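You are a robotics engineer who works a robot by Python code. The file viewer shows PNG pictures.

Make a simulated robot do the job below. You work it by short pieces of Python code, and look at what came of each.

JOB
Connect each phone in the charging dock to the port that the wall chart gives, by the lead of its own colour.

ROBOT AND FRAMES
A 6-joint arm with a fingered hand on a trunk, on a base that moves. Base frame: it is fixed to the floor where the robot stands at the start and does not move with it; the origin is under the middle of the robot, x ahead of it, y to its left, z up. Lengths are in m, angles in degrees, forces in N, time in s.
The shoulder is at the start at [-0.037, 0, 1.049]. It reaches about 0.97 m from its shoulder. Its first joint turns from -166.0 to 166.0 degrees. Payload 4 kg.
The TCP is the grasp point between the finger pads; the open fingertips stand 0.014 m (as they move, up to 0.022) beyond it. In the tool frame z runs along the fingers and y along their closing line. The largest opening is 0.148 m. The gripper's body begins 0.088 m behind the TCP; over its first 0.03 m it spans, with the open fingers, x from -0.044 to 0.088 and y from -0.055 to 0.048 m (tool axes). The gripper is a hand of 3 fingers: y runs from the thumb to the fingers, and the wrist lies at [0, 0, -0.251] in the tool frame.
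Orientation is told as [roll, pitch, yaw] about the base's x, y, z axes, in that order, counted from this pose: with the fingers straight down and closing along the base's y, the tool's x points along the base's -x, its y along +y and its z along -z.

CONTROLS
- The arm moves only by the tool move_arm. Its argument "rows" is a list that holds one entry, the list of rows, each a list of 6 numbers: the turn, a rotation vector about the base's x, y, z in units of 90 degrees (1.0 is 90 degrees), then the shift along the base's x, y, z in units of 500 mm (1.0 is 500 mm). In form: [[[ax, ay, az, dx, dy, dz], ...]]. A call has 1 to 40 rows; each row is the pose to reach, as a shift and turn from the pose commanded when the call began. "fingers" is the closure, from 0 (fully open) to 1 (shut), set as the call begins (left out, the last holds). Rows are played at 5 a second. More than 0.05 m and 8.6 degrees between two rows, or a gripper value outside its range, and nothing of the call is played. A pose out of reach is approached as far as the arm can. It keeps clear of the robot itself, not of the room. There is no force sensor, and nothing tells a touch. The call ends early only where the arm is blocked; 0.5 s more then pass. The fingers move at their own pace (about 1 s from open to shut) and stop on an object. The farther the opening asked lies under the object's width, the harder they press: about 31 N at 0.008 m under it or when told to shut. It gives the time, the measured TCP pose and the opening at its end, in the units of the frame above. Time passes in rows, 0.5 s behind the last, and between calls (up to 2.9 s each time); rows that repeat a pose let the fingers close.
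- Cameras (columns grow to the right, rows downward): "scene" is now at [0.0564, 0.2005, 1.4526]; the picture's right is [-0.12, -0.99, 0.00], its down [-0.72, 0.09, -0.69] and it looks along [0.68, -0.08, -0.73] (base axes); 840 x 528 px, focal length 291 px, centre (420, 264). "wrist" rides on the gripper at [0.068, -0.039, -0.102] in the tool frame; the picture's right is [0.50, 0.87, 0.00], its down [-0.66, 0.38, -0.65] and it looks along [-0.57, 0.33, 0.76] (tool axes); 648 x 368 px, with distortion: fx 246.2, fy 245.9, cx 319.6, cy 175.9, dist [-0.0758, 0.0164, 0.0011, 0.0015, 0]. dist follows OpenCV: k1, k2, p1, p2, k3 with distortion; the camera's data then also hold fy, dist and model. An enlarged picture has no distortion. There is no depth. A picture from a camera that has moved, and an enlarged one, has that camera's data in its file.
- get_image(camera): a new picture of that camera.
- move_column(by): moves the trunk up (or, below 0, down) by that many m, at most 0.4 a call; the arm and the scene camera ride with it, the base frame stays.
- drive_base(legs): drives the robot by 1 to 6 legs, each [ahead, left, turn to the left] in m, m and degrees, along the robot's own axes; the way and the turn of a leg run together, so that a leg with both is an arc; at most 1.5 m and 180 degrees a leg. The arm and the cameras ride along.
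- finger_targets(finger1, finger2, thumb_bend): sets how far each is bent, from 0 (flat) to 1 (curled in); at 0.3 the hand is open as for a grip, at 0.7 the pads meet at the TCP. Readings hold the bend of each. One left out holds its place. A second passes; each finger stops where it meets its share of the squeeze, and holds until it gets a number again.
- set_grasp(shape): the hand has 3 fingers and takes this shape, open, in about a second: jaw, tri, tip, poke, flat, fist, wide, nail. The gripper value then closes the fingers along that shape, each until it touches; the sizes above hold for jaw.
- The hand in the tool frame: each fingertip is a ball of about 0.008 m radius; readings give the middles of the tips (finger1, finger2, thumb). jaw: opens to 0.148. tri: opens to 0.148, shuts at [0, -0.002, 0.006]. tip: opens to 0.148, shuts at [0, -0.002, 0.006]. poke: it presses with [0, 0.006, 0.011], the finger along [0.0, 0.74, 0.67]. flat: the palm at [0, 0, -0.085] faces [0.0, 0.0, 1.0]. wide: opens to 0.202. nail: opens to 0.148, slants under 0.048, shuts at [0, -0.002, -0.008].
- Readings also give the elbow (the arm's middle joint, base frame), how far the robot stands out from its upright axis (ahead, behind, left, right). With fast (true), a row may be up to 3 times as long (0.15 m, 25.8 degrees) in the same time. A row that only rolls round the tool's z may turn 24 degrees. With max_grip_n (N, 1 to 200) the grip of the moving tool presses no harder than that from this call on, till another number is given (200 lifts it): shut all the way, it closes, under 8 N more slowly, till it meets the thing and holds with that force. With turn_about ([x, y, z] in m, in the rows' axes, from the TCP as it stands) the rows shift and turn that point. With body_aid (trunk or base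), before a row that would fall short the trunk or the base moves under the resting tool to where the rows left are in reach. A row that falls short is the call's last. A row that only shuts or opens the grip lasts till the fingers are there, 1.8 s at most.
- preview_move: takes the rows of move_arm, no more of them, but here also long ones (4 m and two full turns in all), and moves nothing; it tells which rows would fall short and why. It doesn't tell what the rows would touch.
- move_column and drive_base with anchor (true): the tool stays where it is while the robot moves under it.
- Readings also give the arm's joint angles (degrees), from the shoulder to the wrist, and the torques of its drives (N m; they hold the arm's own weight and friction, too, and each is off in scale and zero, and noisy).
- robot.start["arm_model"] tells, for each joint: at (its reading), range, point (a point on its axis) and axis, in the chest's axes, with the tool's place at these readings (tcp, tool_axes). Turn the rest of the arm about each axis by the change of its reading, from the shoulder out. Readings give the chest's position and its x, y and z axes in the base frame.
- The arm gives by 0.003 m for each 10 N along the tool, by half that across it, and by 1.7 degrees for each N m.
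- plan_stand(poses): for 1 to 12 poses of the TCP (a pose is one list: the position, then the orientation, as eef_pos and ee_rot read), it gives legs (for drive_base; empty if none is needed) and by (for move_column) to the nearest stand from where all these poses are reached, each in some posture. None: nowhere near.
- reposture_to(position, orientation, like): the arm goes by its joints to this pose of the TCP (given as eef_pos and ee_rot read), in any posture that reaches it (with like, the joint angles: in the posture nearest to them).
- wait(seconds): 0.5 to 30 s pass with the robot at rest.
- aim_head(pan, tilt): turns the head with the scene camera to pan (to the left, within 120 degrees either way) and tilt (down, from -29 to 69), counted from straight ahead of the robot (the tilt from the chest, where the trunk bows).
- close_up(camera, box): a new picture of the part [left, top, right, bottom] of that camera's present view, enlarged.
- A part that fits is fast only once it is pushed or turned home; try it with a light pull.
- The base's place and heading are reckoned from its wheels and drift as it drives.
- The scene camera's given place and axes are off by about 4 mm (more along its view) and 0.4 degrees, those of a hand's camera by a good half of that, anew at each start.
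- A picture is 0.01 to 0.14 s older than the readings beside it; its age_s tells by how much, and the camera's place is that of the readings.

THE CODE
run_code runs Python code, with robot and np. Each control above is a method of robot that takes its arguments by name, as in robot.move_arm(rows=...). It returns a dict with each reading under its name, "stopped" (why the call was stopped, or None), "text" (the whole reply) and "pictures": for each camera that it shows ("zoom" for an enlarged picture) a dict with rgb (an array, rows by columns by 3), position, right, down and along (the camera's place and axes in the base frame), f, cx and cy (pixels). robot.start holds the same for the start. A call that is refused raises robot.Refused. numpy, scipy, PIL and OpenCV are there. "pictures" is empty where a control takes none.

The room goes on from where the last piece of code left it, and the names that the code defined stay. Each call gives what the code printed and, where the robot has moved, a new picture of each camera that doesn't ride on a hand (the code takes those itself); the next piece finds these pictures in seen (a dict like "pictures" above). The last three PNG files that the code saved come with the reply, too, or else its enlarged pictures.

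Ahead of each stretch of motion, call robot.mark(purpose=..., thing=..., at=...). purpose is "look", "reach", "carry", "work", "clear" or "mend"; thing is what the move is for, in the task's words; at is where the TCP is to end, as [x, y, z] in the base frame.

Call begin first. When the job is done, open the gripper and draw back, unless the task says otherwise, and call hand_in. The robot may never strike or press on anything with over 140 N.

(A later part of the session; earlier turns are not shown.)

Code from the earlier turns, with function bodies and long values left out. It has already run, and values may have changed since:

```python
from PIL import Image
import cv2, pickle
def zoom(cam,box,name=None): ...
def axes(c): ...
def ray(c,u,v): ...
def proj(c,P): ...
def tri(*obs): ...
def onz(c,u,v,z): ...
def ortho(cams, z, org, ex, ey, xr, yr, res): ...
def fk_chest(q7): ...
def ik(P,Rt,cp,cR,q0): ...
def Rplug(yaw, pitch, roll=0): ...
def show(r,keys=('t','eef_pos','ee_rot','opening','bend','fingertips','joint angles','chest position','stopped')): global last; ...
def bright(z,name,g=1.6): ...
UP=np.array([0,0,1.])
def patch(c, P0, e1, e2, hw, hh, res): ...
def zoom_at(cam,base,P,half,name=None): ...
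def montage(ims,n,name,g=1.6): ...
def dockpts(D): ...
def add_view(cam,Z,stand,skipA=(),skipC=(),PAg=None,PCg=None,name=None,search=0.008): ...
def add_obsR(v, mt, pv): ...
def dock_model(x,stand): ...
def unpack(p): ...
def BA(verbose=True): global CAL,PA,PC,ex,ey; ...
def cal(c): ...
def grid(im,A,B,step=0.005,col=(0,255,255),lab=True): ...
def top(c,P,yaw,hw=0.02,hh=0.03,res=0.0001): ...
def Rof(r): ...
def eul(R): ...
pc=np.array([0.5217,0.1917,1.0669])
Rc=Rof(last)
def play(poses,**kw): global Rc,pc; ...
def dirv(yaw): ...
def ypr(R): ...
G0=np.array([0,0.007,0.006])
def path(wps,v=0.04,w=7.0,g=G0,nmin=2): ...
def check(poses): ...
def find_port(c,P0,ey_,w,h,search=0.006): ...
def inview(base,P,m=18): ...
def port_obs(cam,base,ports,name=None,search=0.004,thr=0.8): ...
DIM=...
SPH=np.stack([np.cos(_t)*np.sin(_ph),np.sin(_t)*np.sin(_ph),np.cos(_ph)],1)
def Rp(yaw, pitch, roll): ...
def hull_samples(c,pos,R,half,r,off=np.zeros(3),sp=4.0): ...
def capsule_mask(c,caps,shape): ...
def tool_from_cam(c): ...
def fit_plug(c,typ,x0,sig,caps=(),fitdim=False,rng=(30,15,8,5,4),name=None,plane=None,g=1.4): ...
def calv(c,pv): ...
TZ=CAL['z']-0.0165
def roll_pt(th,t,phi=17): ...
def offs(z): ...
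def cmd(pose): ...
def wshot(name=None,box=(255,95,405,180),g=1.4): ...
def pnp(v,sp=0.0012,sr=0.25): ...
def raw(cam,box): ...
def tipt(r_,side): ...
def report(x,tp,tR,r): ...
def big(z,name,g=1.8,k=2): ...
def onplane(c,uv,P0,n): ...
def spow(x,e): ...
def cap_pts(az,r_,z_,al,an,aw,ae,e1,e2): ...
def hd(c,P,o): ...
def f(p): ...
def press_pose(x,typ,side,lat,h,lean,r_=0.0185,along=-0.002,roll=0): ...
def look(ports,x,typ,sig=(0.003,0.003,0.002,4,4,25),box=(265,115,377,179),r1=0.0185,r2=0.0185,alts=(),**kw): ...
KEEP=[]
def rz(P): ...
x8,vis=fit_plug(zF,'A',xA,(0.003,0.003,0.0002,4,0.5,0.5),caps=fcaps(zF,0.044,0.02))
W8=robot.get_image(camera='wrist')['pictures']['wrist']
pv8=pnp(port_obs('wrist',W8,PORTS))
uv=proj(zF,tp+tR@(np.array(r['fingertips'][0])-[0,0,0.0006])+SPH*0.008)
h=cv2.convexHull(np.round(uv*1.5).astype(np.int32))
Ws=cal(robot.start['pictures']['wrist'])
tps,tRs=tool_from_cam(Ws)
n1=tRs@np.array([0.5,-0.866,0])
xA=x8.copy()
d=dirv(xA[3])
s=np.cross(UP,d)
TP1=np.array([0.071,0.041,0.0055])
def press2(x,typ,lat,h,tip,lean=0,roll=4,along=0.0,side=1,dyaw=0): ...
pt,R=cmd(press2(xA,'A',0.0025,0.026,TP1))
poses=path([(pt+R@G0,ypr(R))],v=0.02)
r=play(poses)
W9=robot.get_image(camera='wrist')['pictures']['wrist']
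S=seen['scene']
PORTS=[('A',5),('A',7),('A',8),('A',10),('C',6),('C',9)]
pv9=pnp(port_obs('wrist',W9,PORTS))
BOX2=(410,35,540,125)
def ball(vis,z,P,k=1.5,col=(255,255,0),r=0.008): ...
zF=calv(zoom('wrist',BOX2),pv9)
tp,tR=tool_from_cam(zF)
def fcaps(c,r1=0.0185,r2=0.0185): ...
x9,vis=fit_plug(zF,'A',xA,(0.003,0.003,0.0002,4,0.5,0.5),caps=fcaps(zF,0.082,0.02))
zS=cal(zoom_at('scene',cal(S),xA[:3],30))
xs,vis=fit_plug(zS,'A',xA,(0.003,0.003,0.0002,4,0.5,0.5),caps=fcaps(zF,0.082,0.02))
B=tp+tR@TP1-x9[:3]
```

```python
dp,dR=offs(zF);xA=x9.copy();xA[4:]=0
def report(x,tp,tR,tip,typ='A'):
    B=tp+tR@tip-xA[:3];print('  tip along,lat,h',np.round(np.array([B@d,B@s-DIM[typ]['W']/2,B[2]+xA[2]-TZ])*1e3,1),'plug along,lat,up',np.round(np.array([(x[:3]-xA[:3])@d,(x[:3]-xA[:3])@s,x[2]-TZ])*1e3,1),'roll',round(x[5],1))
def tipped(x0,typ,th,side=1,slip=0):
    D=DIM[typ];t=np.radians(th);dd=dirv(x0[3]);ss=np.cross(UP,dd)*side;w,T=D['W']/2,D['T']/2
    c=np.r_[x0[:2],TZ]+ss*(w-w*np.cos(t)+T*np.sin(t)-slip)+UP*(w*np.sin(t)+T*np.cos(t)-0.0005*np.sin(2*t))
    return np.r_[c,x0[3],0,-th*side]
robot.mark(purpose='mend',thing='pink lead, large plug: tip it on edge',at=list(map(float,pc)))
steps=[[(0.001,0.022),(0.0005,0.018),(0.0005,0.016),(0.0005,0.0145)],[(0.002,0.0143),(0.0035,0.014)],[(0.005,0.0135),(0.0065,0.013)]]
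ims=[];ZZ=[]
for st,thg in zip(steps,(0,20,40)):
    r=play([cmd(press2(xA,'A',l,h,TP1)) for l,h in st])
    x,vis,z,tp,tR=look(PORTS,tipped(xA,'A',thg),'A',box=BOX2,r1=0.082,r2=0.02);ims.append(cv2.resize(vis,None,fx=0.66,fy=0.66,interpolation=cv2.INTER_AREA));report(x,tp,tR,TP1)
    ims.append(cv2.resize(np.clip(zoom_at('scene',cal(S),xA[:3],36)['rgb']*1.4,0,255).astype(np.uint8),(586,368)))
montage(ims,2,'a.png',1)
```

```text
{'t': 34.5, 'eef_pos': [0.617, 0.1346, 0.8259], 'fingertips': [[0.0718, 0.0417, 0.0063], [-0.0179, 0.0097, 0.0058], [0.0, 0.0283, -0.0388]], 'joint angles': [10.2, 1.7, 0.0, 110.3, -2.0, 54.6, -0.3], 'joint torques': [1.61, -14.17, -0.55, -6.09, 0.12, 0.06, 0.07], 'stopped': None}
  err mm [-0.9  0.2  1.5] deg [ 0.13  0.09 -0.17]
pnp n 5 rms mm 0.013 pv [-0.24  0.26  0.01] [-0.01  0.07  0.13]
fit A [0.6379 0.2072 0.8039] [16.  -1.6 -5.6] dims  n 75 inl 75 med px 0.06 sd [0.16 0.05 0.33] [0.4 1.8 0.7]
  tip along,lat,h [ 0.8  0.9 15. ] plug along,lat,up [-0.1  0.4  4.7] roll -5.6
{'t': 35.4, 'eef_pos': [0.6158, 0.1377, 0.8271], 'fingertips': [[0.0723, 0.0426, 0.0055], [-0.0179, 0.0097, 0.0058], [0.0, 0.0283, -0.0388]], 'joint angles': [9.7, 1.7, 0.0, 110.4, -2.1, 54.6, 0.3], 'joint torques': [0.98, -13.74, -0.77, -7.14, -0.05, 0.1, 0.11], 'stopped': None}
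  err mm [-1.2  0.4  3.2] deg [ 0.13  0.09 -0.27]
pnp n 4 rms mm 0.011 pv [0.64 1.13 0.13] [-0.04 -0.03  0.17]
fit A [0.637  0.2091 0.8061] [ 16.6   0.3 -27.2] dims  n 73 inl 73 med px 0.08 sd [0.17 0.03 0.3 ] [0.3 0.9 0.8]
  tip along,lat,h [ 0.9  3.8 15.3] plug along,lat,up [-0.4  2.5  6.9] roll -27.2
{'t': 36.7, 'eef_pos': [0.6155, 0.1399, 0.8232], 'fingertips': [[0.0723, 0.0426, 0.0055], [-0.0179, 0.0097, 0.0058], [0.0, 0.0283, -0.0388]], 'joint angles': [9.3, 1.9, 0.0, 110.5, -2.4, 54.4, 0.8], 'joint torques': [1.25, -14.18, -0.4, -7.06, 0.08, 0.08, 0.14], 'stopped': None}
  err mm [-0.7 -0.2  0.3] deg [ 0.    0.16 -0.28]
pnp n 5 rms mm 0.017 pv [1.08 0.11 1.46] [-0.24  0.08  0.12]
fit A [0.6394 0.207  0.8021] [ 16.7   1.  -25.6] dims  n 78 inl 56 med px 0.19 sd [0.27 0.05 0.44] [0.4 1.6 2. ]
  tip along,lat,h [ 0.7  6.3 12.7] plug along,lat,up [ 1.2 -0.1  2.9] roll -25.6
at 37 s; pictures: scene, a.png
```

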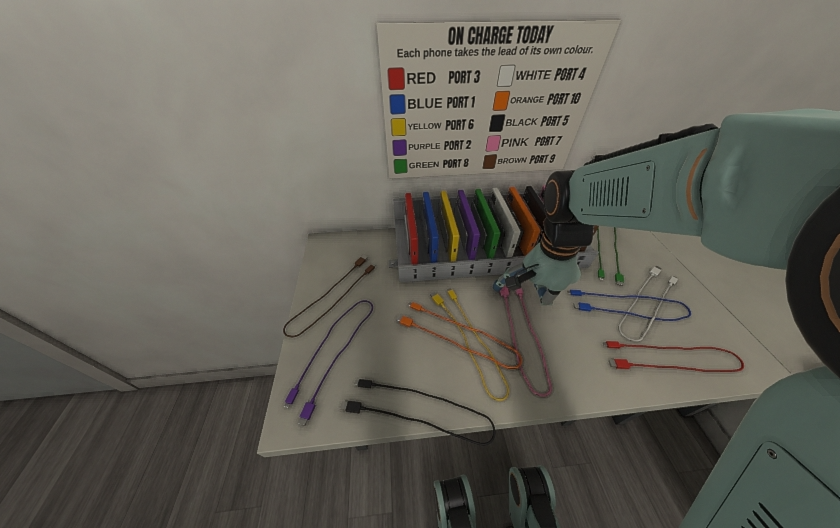

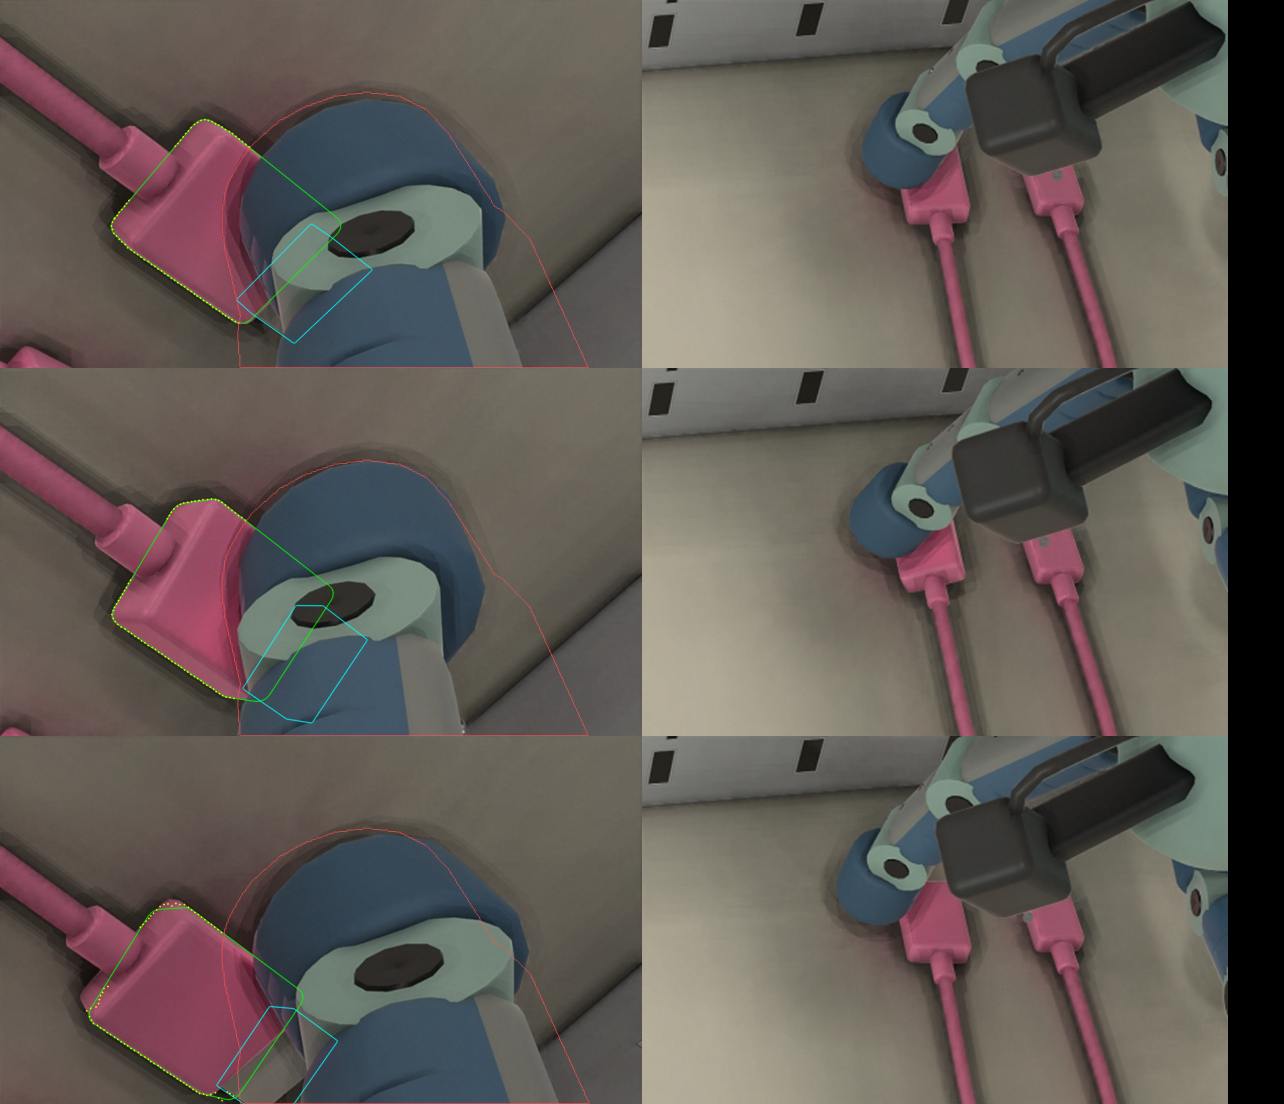

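```python
ims=[]
for i in range(4):
    z=zoom('wrist',(400,30,600,200));ims.append(z['rgb'])
    if i<3: r=robot.wait(seconds=0.5);show(r,('t','bend','fingertips','joint torques'))
montage(ims,2,'a.png',1.5)
x,vis,z,tp,tR=look(PORTS,xA,'A',box=BOX2,r1=0.082,r2=0.02,name='b.png');report(x,tp,tR,TP1)
```

```text
{'t': 37.2, 'bend': [0.29, 0.64, 1.0], 'fingertips': [[0.0721, 0.0415, 0.0055], [-0.0179, 0.0097, 0.0058], [0.0, 0.0283, -0.0388]], 'joint torques': [1.22, -14.42, -0.44, -6.68, 0.03, 0.0, 0.09]}
{'t': 37.7, 'bend': [0.29, 0.64, 1.0], 'fingertips': [[0.0721, 0.0415, 0.0055], [-0.0179, 0.0097, 0.0058], [0.0, 0.0283, -0.0388]], 'joint torques': [1.35, -14.25, -0.34, -6.57, 0.01, 0.05, 0.11]}
{'t': 38.2, 'bend': [0.29, 0.64, 0.99], 'fingertips': [[0.0721, 0.0415, 0.0055], [-0.0179, 0.0097, 0.0058], [0.0, 0.0283, -0.0388]], 'joint torques': [1.39, -14.44, -0.43, -6.53, -0.02, 0.03, 0.11]}
pnp n 5 rms mm 0.026 pv [1.1  0.13 1.46] [-0.24  0.07  0.11]
fit A [0.6376 0.2067 0.8033] [16.6 -0.   0.1] dims  n 86 inl 86 med px 0.1 sd [0.22 0.02 0.32] [0.3 1.  1. ]
  tip along,lat,h [ 0.8  6.3 12.9] plug along,lat,up [-0.6  0.   4.1] roll 0.1
at 38 s; pictures: scene, a.png, b.png
```

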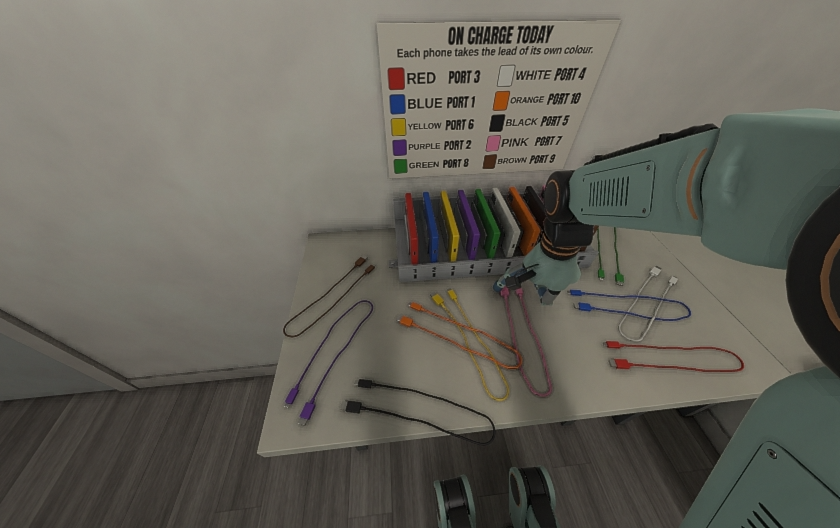

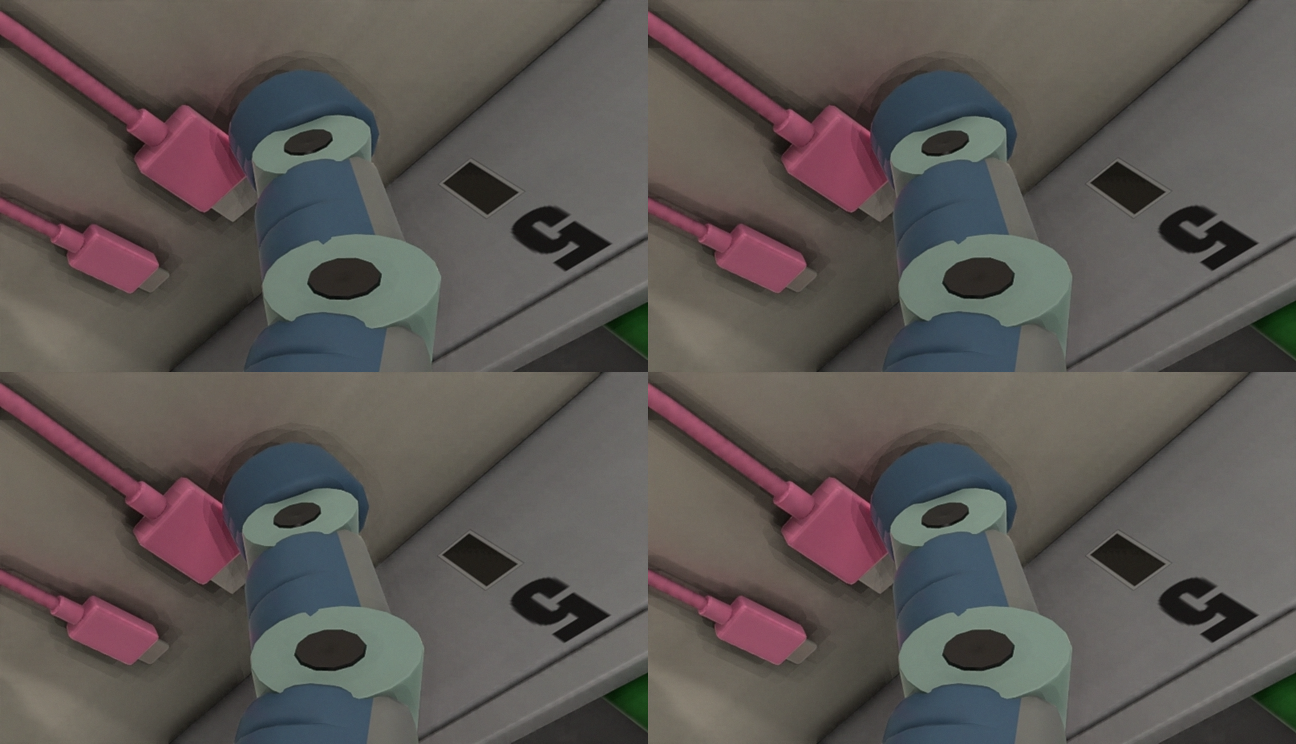

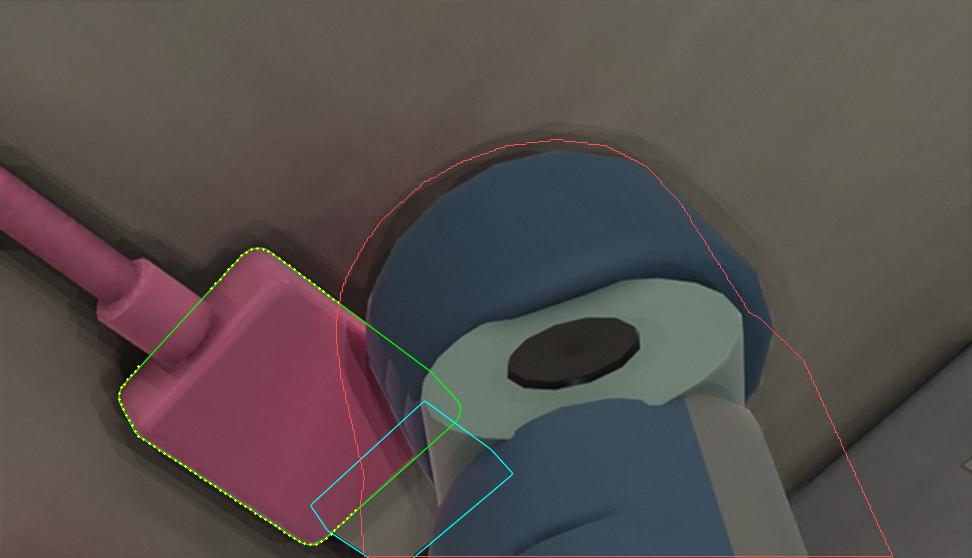

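```python
dp,dR=offs(z);xA=x.copy();xA[4:]=0;xA[2]=TZ+0.0039;d=dirv(xA[3]);s=np.cross(UP,d)
robot.mark(purpose='mend',thing='pink lead, large plug: tip it on edge',at=list(map(float,pc)))
steps=[[(0.0063,0.017),(0.004,0.0205),(0.0024,0.019),(0.0022,0.016),(0.0024,0.0143),(0.005,0.0138),(0.0078,0.013),(0.0103,0.012)]]
ims=[]
for st,thg in zip(steps,(58,)):
    r=play([cmd(press2(xA,'A',l,h,TP1)) for l,h in st])
    x,vis,z,tp,tR=look(PORTS,tipped(xA,'A',thg),'A',box=BOX2,r1=0.082,r2=0.02);ims.append(cv2.resize(vis,None,fx=0.66,fy=0.66,interpolation=cv2.INTER_AREA));report(x,tp,tR,TP1)
    ims.append(cv2.resize(np.clip(zoom_at('scene',cal(S),xA[:3],36)['rgb']*1.4,0,255).astype(np.uint8),(586,368)))
montage(ims,2,'a.png',1)
```

```text
{'t': 40.2, 'eef_pos': [0.6146, 0.1427, 0.8228], 'fingertips': [[0.0713, 0.0395, 0.0055], [-0.0179, 0.0097, 0.0058], [0.0, 0.0283, -0.0388]], 'joint angles': [8.6, 1.4, 0.0, 111.3, -2.5, 53.5, 1.1], 'joint torques': [2.0, -14.19, -0.31, -6.85, 0.12, 0.05, 0.07], 'stopped': None}
  err mm [ 0.6 -0.7  1.1] deg [-0.06  0.22 -0.07]
pnp n 5 rms mm 0.027 pv [ 0.99 -0.36  0.68] [-0.18 -0.    0.15]
fit A [0.6344 0.2094 0.8092] [ 15.1   4.1 -52.7] dims  n 55 inl 40 med px 0.09 sd [0.86 0.08 1.52] [0.6 2.6 2.1]
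  tip along,lat,h [-0.9 11.1 12.3] plug along,lat,up [-2.2  3.5 10. ] roll -52.7
at 40 s; pictures: scene, a.png
```

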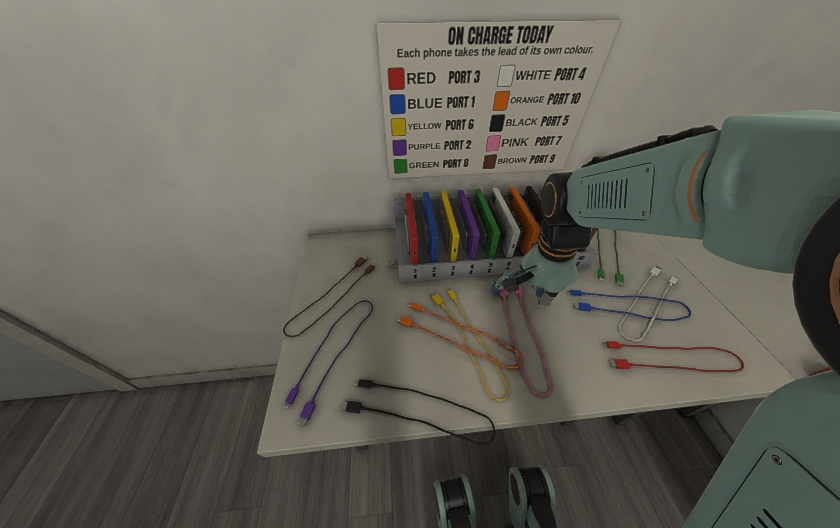

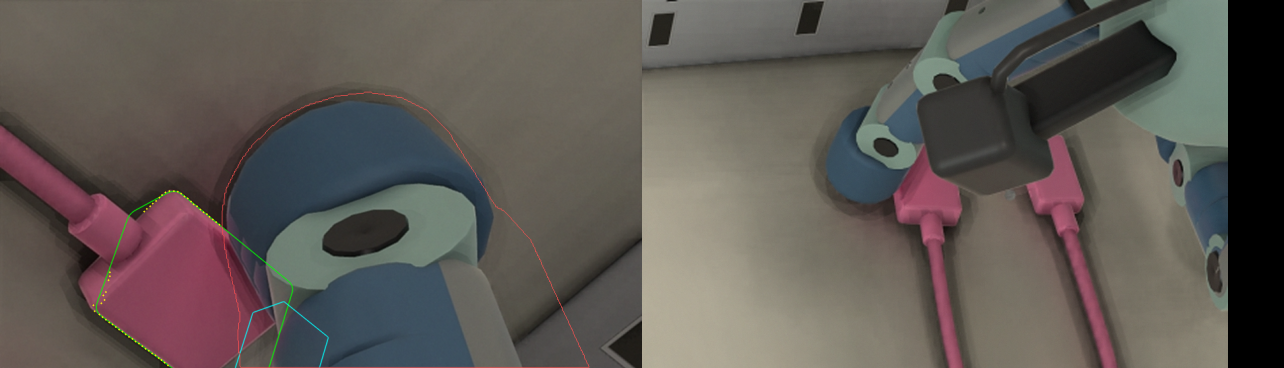

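```python
import io,contextlib
def quiet(f,*a,**k):
    with contextlib.redirect_stdout(io.StringIO()) as b: o=f(*a,**k)
    return o,b.getvalue()
def fit_multi(z,typ,starts,sig,caps,**kw):
    best=None
    for x0 in starts:
        try: (xx,vis),txt=quiet(fit_plug,z,typ,x0,sig,caps=caps,**kw)
        except Exception as e: continue
        t=txt.split();n=int(t[t.index('n')+1]);inl=int(t[t.index('inl')+1]);med=float(t[t.index('px')+1]);sc=inl-2*(n-inl)-20*med
        if best is None or sc>best[0]: best=(sc,xx,vis,txt)
    print(best[3],end='');return best[1],best[2]
BOX2=(385,50,535,150)
def look2(starts,typ='A',r1=0.082,r2=0.02,box=None,sig=(0.003,0.003,0.002,4,3,25),ports=None):
    W=robot.get_image(camera='wrist')['pictures']['wrist']
    ports=PORTS if ports is None else ports
    pv=quiet(pnp,port_obs('wrist',W,ports))[0] if ports else np.zeros(6)
    z=calv(zoom('wrist',box or BOX2),pv);tp,tR=tool_from_cam(z);KEEP.append(z)
    x,vis=fit_multi(z,typ,starts,sig,fcaps(z,r1,r2),rng=(24,12,6,4))
    return x,vis,z,tp,tR
x,vis,z,tp,tR=look2([xA+np.r_[s*0.002,0,0,0]]);report(x,tp,tR,TP1)
dp,dR=offs(z);xA=x.copy();xA[4:]=0;xA[2]=TZ+0.0039;d=dirv(xA[3]);s=np.cross(UP,d)
robot.mark(purpose='mend',thing='pink lead, large plug: tip it on edge',at=list(map(float,pc)))
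steps=[[(0.009,0.017),(0.005,0.0205),(0.0022,0.02),(0.002,0.017),(0.002,0.015),(0.002,0.0138)],[(0.004,0.0136)],[(0.006,0.0132)],[(0.008,0.0126)]]
ims=[]
for st,thg in zip(steps,(5,18,32,45)):
    r=play([cmd(press2(xA,'A',l,h,TP1)) for l,h in st])
    x,vis,z,tp,tR=look2([tipped(xA,'A',t) for t in (0,thg,thg+15)]);ims.append(cv2.resize(vis,None,fx=0.66,fy=0.66,interpolation=cv2.INTER_AREA));report(x,tp,tR,TP1)
montage(ims,2,'a.png',1)
```

```text
fit A [0.6371 0.2089 0.8032] [14.3  0.2  0.3] dims  n 80 inl 80 med px 0.13 sd [0.25 0.02 0.35] [0.3 1.  1. ]
  tip along,lat,h [-0.9 11.1 12.3] plug along,lat,up [0.2 2.3 4. ] roll 0.3
{'t': 41.8, 'eef_pos': [0.6125, 0.1383, 0.8251], 'fingertips': [[0.0721, 0.0427, 0.0059], [-0.0179, 0.0097, 0.0058], [0.0, 0.0283, -0.0388]], 'joint angles': [9.5, 1.1, 0.0, 111.4, -2.1, 53.8, 2.4], 'joint torques': [1.76, -13.5, -0.39, -5.85, 0.03, -0.09, 0.12], 'stopped': None}
  err mm [-1.3  0.2  2. ] deg [ 0.17 -0.07  0.17]
fit A [0.6378 0.2088 0.8031] [14.3  0.3  0.3] dims  n 68 inl 68 med px 0.09 sd [0.27 0.03 0.39] [0.3 1.4 1.1]
  tip along,lat,h [ 0.3  2.1 14.8] plug along,lat,up [ 0.7 -0.3  3.9] roll 0.3
{'t': 42.9, 'eef_pos': [0.6119, 0.1402, 0.8243], 'fingertips': [[0.0741, 0.0401, 0.0056], [-0.0179, 0.0097, 0.0058], [0.0, 0.0283, -0.0388]], 'joint angles': [9.2, 1.2, 0.0, 111.4, -2.2, 53.6, 2.8], 'joint torques': [1.15, -12.91, -0.46, -6.03, -0.12, 0.15, 0.1], 'stopped': None}
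  err mm [-1.4  0.1  1.4] deg [ 0.17 -0.07  0.07]
fit A [0.6393 0.2062 0.8029] [15.6  0.1 -0.1] dims  n 74 inl 74 med px 0.11 sd [0.25 0.03 0.34] [0.3 1.1 1.2]
  tip along,lat,h [ 0.4  3.6 12.8] plug along,lat,up [ 1.5 -3.2  3.7] roll -0.1
{'t': 44.0, 'eef_pos': [0.611, 0.1426, 0.8242], 'fingertips': [[0.0705, 0.0419, 0.0059], [-0.0179, 0.0097, 0.0058], [0.0, 0.0283, -0.0388]], 'joint angles': [8.8, 1.3, 0.0, 111.4, -2.5, 53.8, 3.4], 'joint torques': [1.22, -14.66, -0.29, -6.85, 0.01, 0.07, 0.11], 'stopped': None}
  err mm [-1.8  0.6  1.7] deg [-0.08  0.07  0.05]
fit A [0.6392 0.2063 0.8032] [15.5  0.   0. ] dims  n 81 inl 81 med px 0.08 sd [0.23 0.03 0.32] [0.3 1.  1.2]
  tip along,lat,h [ 0.2  6.  13. ] plug along,lat,up [ 1.4 -3.1  4. ] roll 0.0
{'t': 44.7, 'eef_pos': [0.6101, 0.1438, 0.8225], 'fingertips': [[0.0715, 0.0411, 0.0064], [-0.0179, 0.0097, 0.0058], [0.0, 0.0283, -0.0388]], 'joint angles': [8.5, 1.3, 0.0, 111.4, -2.6, 53.7, 3.7], 'joint torques': [1.39, -14.58, -0.33, -6.93, 0.08, 0.04, 0.06], 'stopped': None}
  err mm [-2.3 -0.2  0.6] deg [-0.08  0.07  0.05]
fit A [0.6392 0.2063 0.8033] [15.5 -0.1 -0.1] dims  n 87 inl 87 med px 0.1 sd [0.22 0.03 0.3 ] [0.3 0.9 1.1]
  tip along,lat,h [-0.   7.7 12.5] plug along,lat,up [ 1.4 -3.1  4.1] roll -0.1
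at 45 s; pictures: scene, a.png
```

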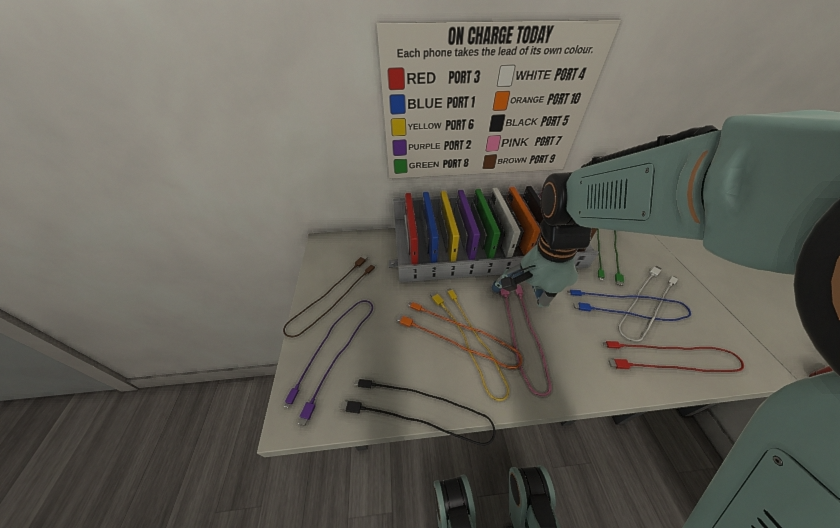

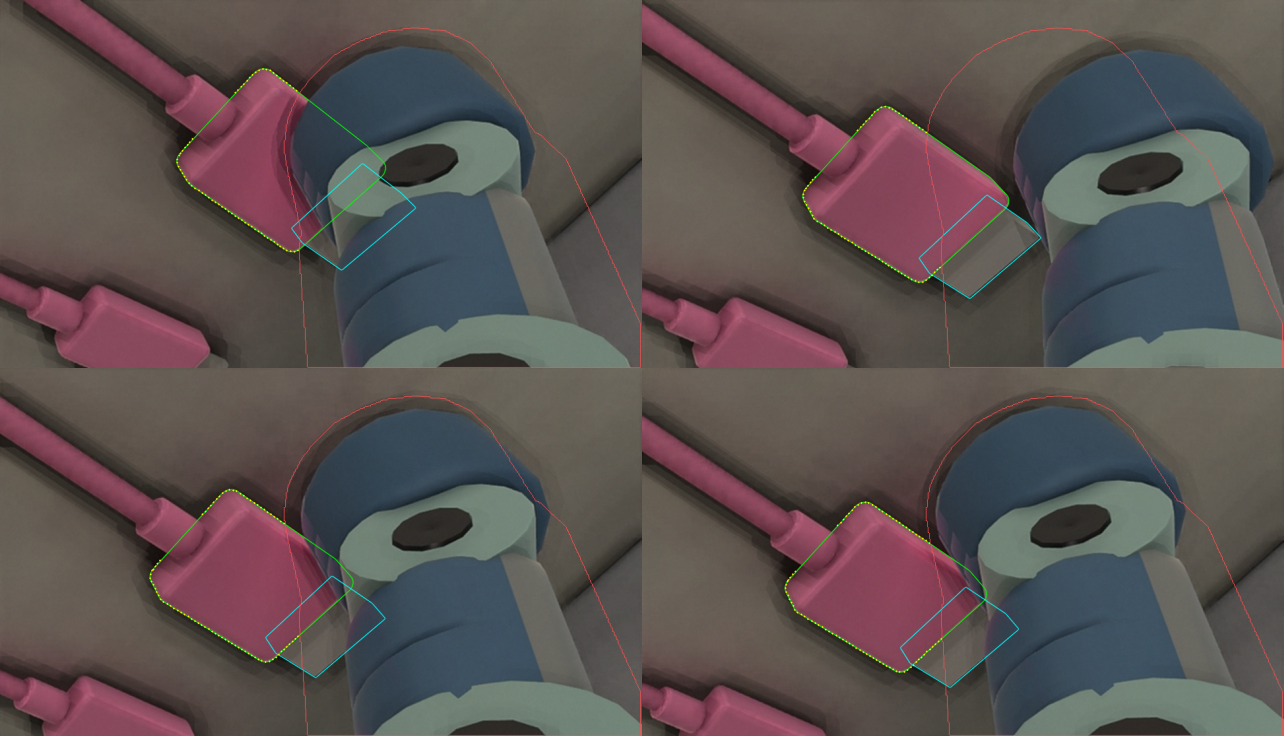

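```python
xA=x.copy();xA[4:]=0;xA[2]=TZ+0.0039;d=dirv(xA[3]);s=np.cross(UP,d);dp,dR=offs(z)
robot.mark(purpose='mend',thing='pink lead, large plug',at=list(map(float,pc+UP*0.025)))
poses=path([(pc+Rc@G0+UP*0.028-d*0.005,(xA[3],0,0))],v=0.02)
r=play(poses)
r=robot.set_grasp(shape='nail');show(r)
Wn0=robot.get_image(camera='wrist')['pictures']['wrist']
tgt=np.r_[xA[:2],TZ+0.04]-d*0.012+dp
poses=path([(tgt,(xA[3],0,0))],v=0.02)
r=play(poses,fingers=0.8);print(r['opening'],r['bend'])
Wn=robot.get_image(camera='wrist')['pictures']['wrist'];big(Wn,'a.png',1.4)
zn=cal(zoom('wrist',(220,120,440,245)));big(zn,'b.png',1.8)
S=seen['scene'];bright(zoom_at('scene',cal(S),tgt,60),'c.png',1.5)
```

```text
{'t': 45.6, 'eef_pos': [0.6065, 0.1426, 0.8504], 'fingertips': [[0.0715, 0.0411, 0.0064], [-0.0179, 0.0097, 0.0058], [0.0, 0.0283, -0.0388]], 'joint angles': [11.5, -1.3, 0.0, 109.9, 3.2, 58.0, -3.8], 'joint torques': [0.95, -13.29, -0.81, -6.88, 0.06, 0.1, 0.15], 'stopped': None}
  err mm [-1.2  0.5  0.5] deg [ 0.03 -0.1   0.06]
{'t': 46.5, 'eef_pos': [0.6065, 0.1426, 0.8501], 'ee_rot': [0.0, 0.0, -74.5], 'opening': 0.138, 'bend': [0.3, 0.31, 0.34], 'fingertips': [[0.0715, 0.0411, 0.0064], [-0.0687, 0.0396, 0.007], [-0.0005, -0.0764, 0.0074]], 'joint angles': [11.5, -1.3, 0.0, 109.9, 3.1, 58.0, -3.7], 'chest position': [0.1642, 0.0212, 0.9016], 'stopped': None}
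{'t': 48.1, 'eef_pos': [0.6216, 0.1996, 0.8447], 'fingertips': [[0.0324, 0.0187, -0.0018], [-0.032, 0.0178, -0.0001], [0.0005, -0.0506, 0.0061]], 'joint angles': [4.0, 3.3, 0.0, 104.1, 1.0, 59.0, 4.8], 'joint torques': [1.46, -15.81, -0.32, -6.71, 0.23, 0.01, 0.07], 'stopped': None}
  err mm [-0.7  0.1 -0.2] deg [-0.1  -0.03 -0.04]
0.073 [0.55, 0.56, 0.47]
at 49 s; pictures: scene, a.png, b.png, c.png
```

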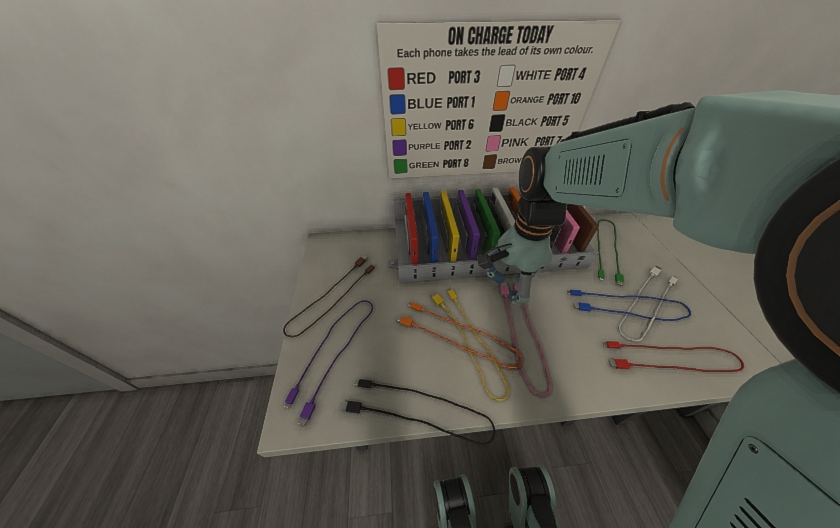

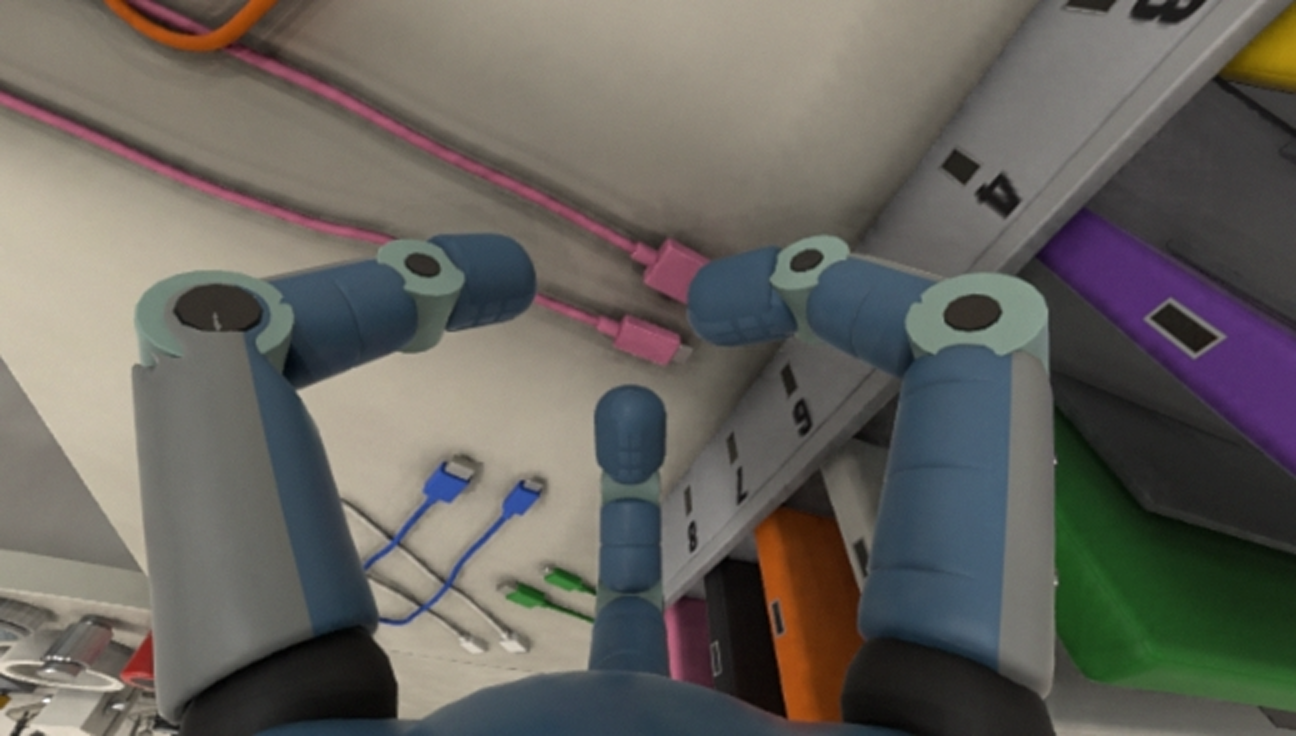

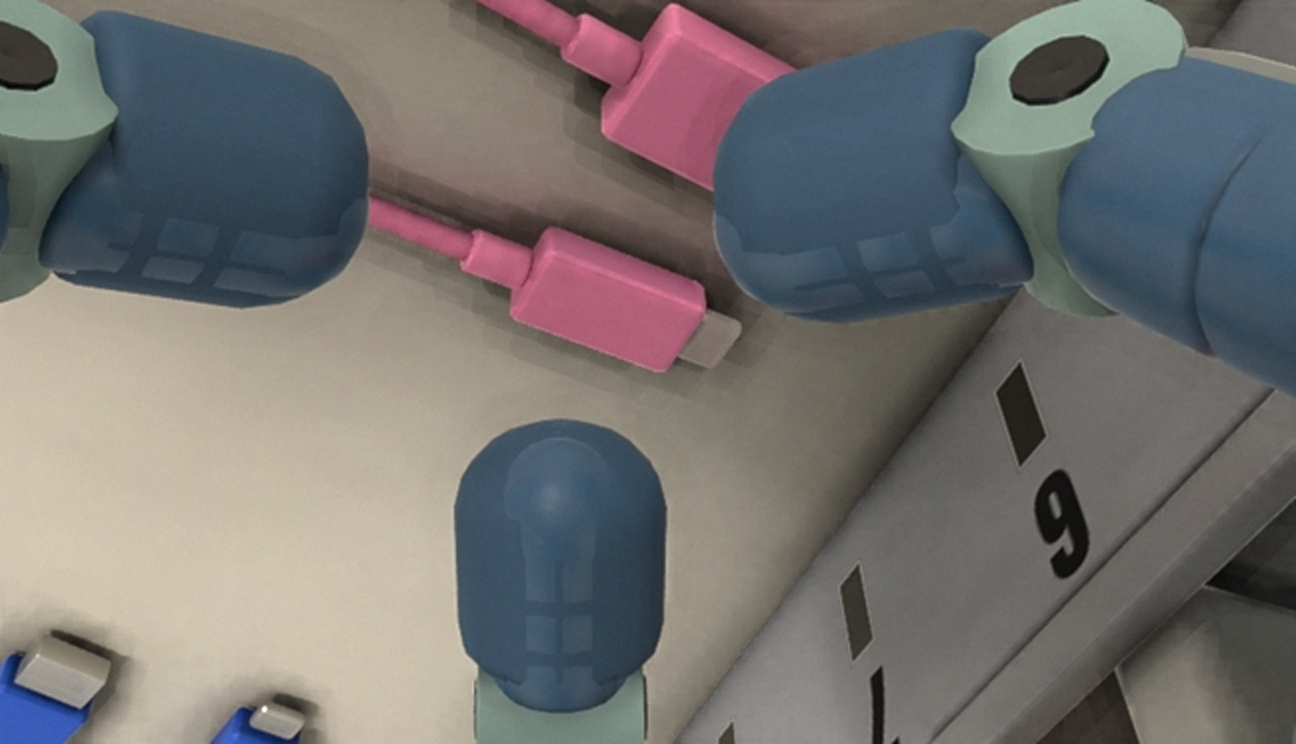

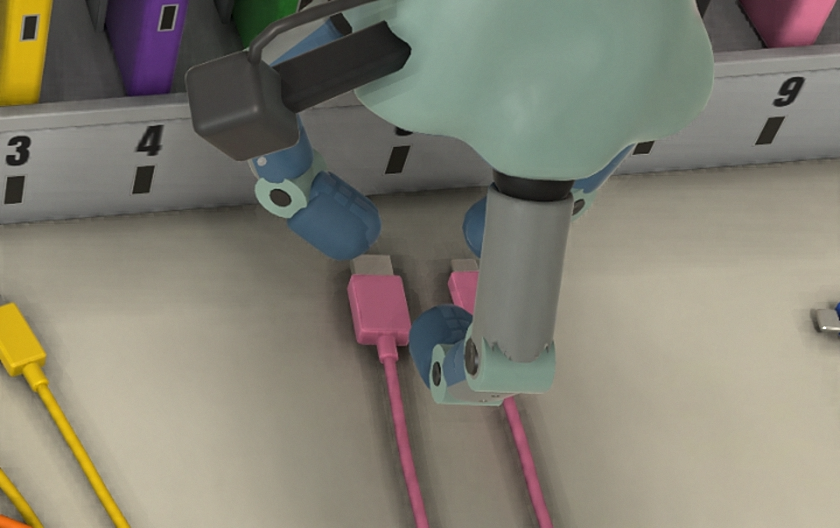

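```python
r=robot.wait(seconds=0.5);show(r)
Wn=robot.get_image(camera='wrist')['pictures']['wrist'];big(Wn,'a.png',1.4)
zn=cal(zoom('wrist',(220,120,440,245)));big(zn,'b.png',1.8)
```

```text
{'t': 49.3, 'eef_pos': [0.6215, 0.1994, 0.8448], 'ee_rot': [0.0, 0.0, -74.5], 'opening': 0.0293, 'bend': [0.68, 0.68, 0.55], 'fingertips': [[0.0188, 0.0113, -0.0075], [-0.0192, 0.0112, -0.0075], [-0.0001, -0.0239, -0.0082]], 'joint angles': [4.0, 3.3, 0.0, 104.2, 1.0, 58.9, 4.7], 'chest position': [0.1642, 0.0212, 0.9016], 'stopped': None}
at 49 s; pictures: scene, a.png, b.png
```

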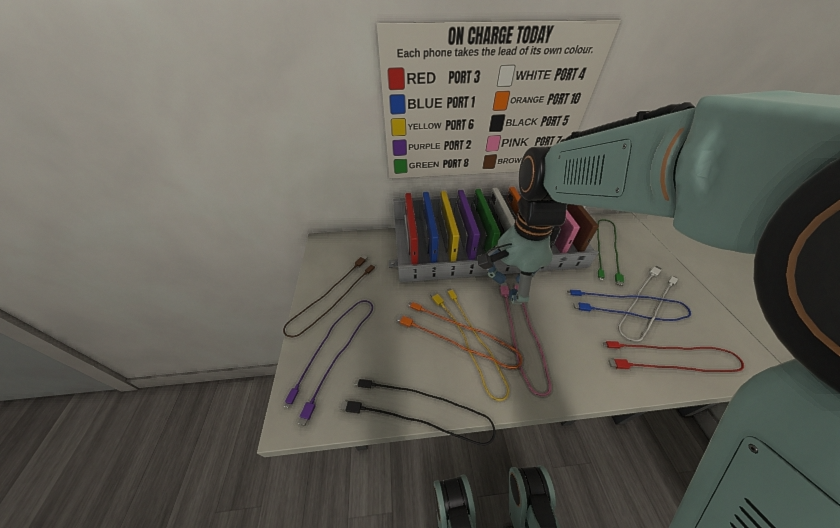

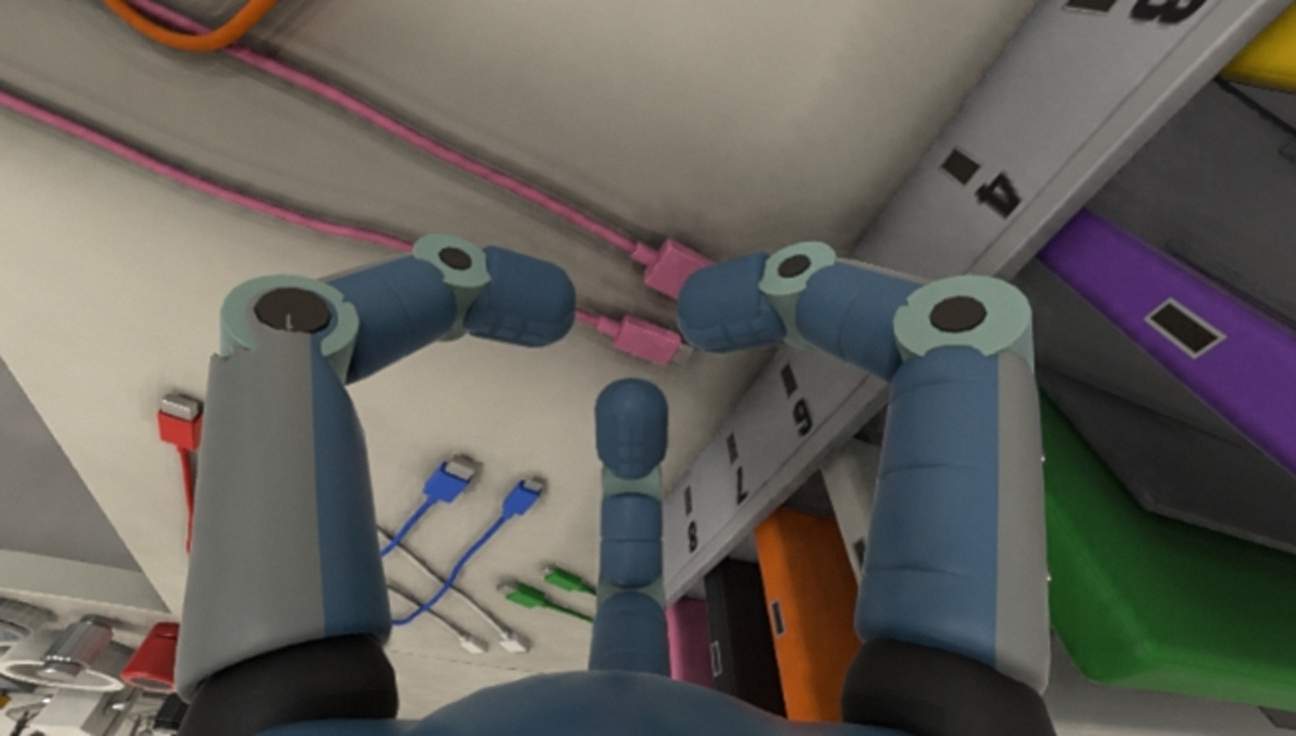

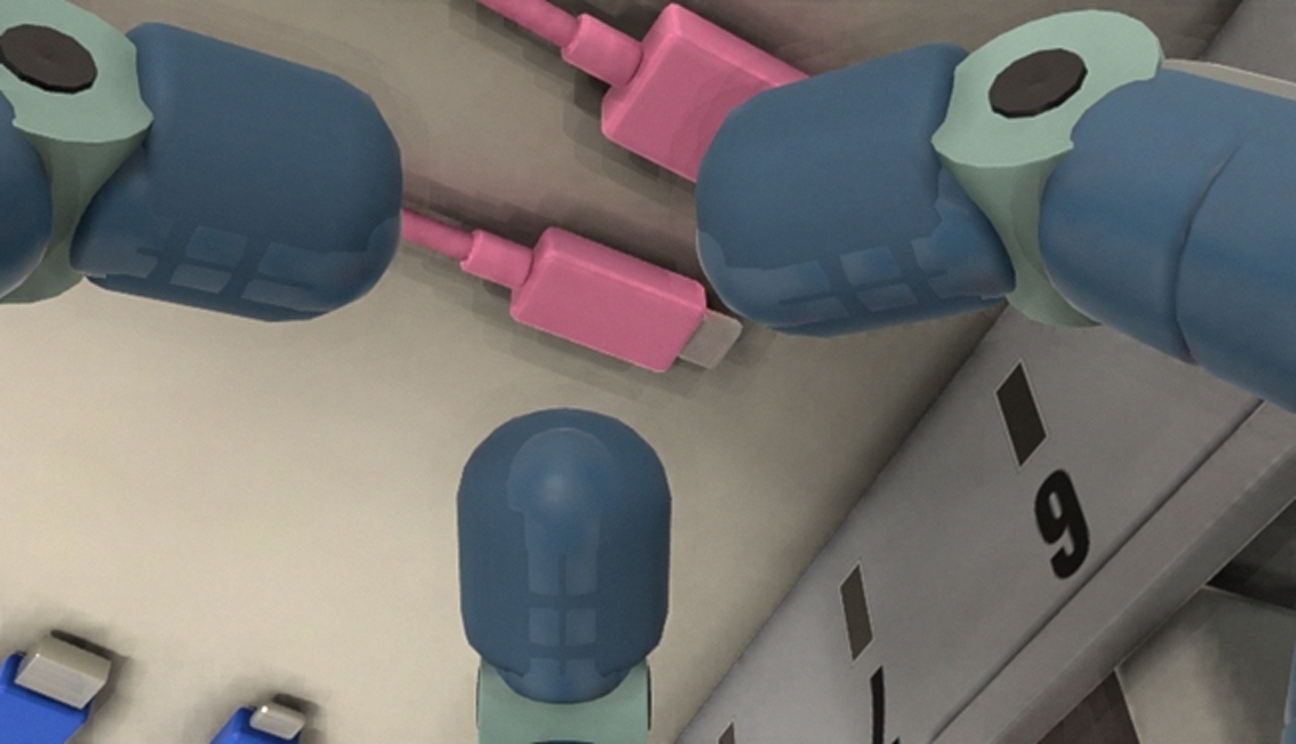

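```python
tp,tR=tool_from_cam(zn);n1=tR@np.array([0.5,-0.866,0]);Wc=cal(Wn)
print('DIP',rz(tR.T@(onplane(zn,(518.5,41),tp+n1*0.0095,n1)-tp)),'PIP',rz(tR.T@(onplane(Wc,(479,157),tp+n1*0.011,n1)-tp)))
nT=tR@np.array([1.,0,0]);print('T DIP',tR.T@(onplane(zn,(23.5,29),tp+nT*0.0095,nT)-tp),'PIP',tR.T@(onplane(Wc,(146,155),tp+nT*0.011,nT)-tp))
vis=cv2.resize(np.clip(zn['rgb']*2.0,0,255).astype(np.uint8),None,fx=2,fy=2,interpolation=cv2.INTER_CUBIC)
for t in last['fingertips']: ball(vis,zn,tp+tR@(np.array(t)-[0,0,0.0005]),k=2)
Image.fromarray(vis).save('a.png')
z=zoom('wrist',(285,180,345,245));big(z,'b.png',2.5)
```

```text
DIP [ 42.1 -16.9] PIP [ 59.  -45.6]
T DIP [ 0.0095 -0.0441 -0.016 ] PIP [ 0.011  -0.0594 -0.0454]
at 49 s; pictures: a.png, b.png
```

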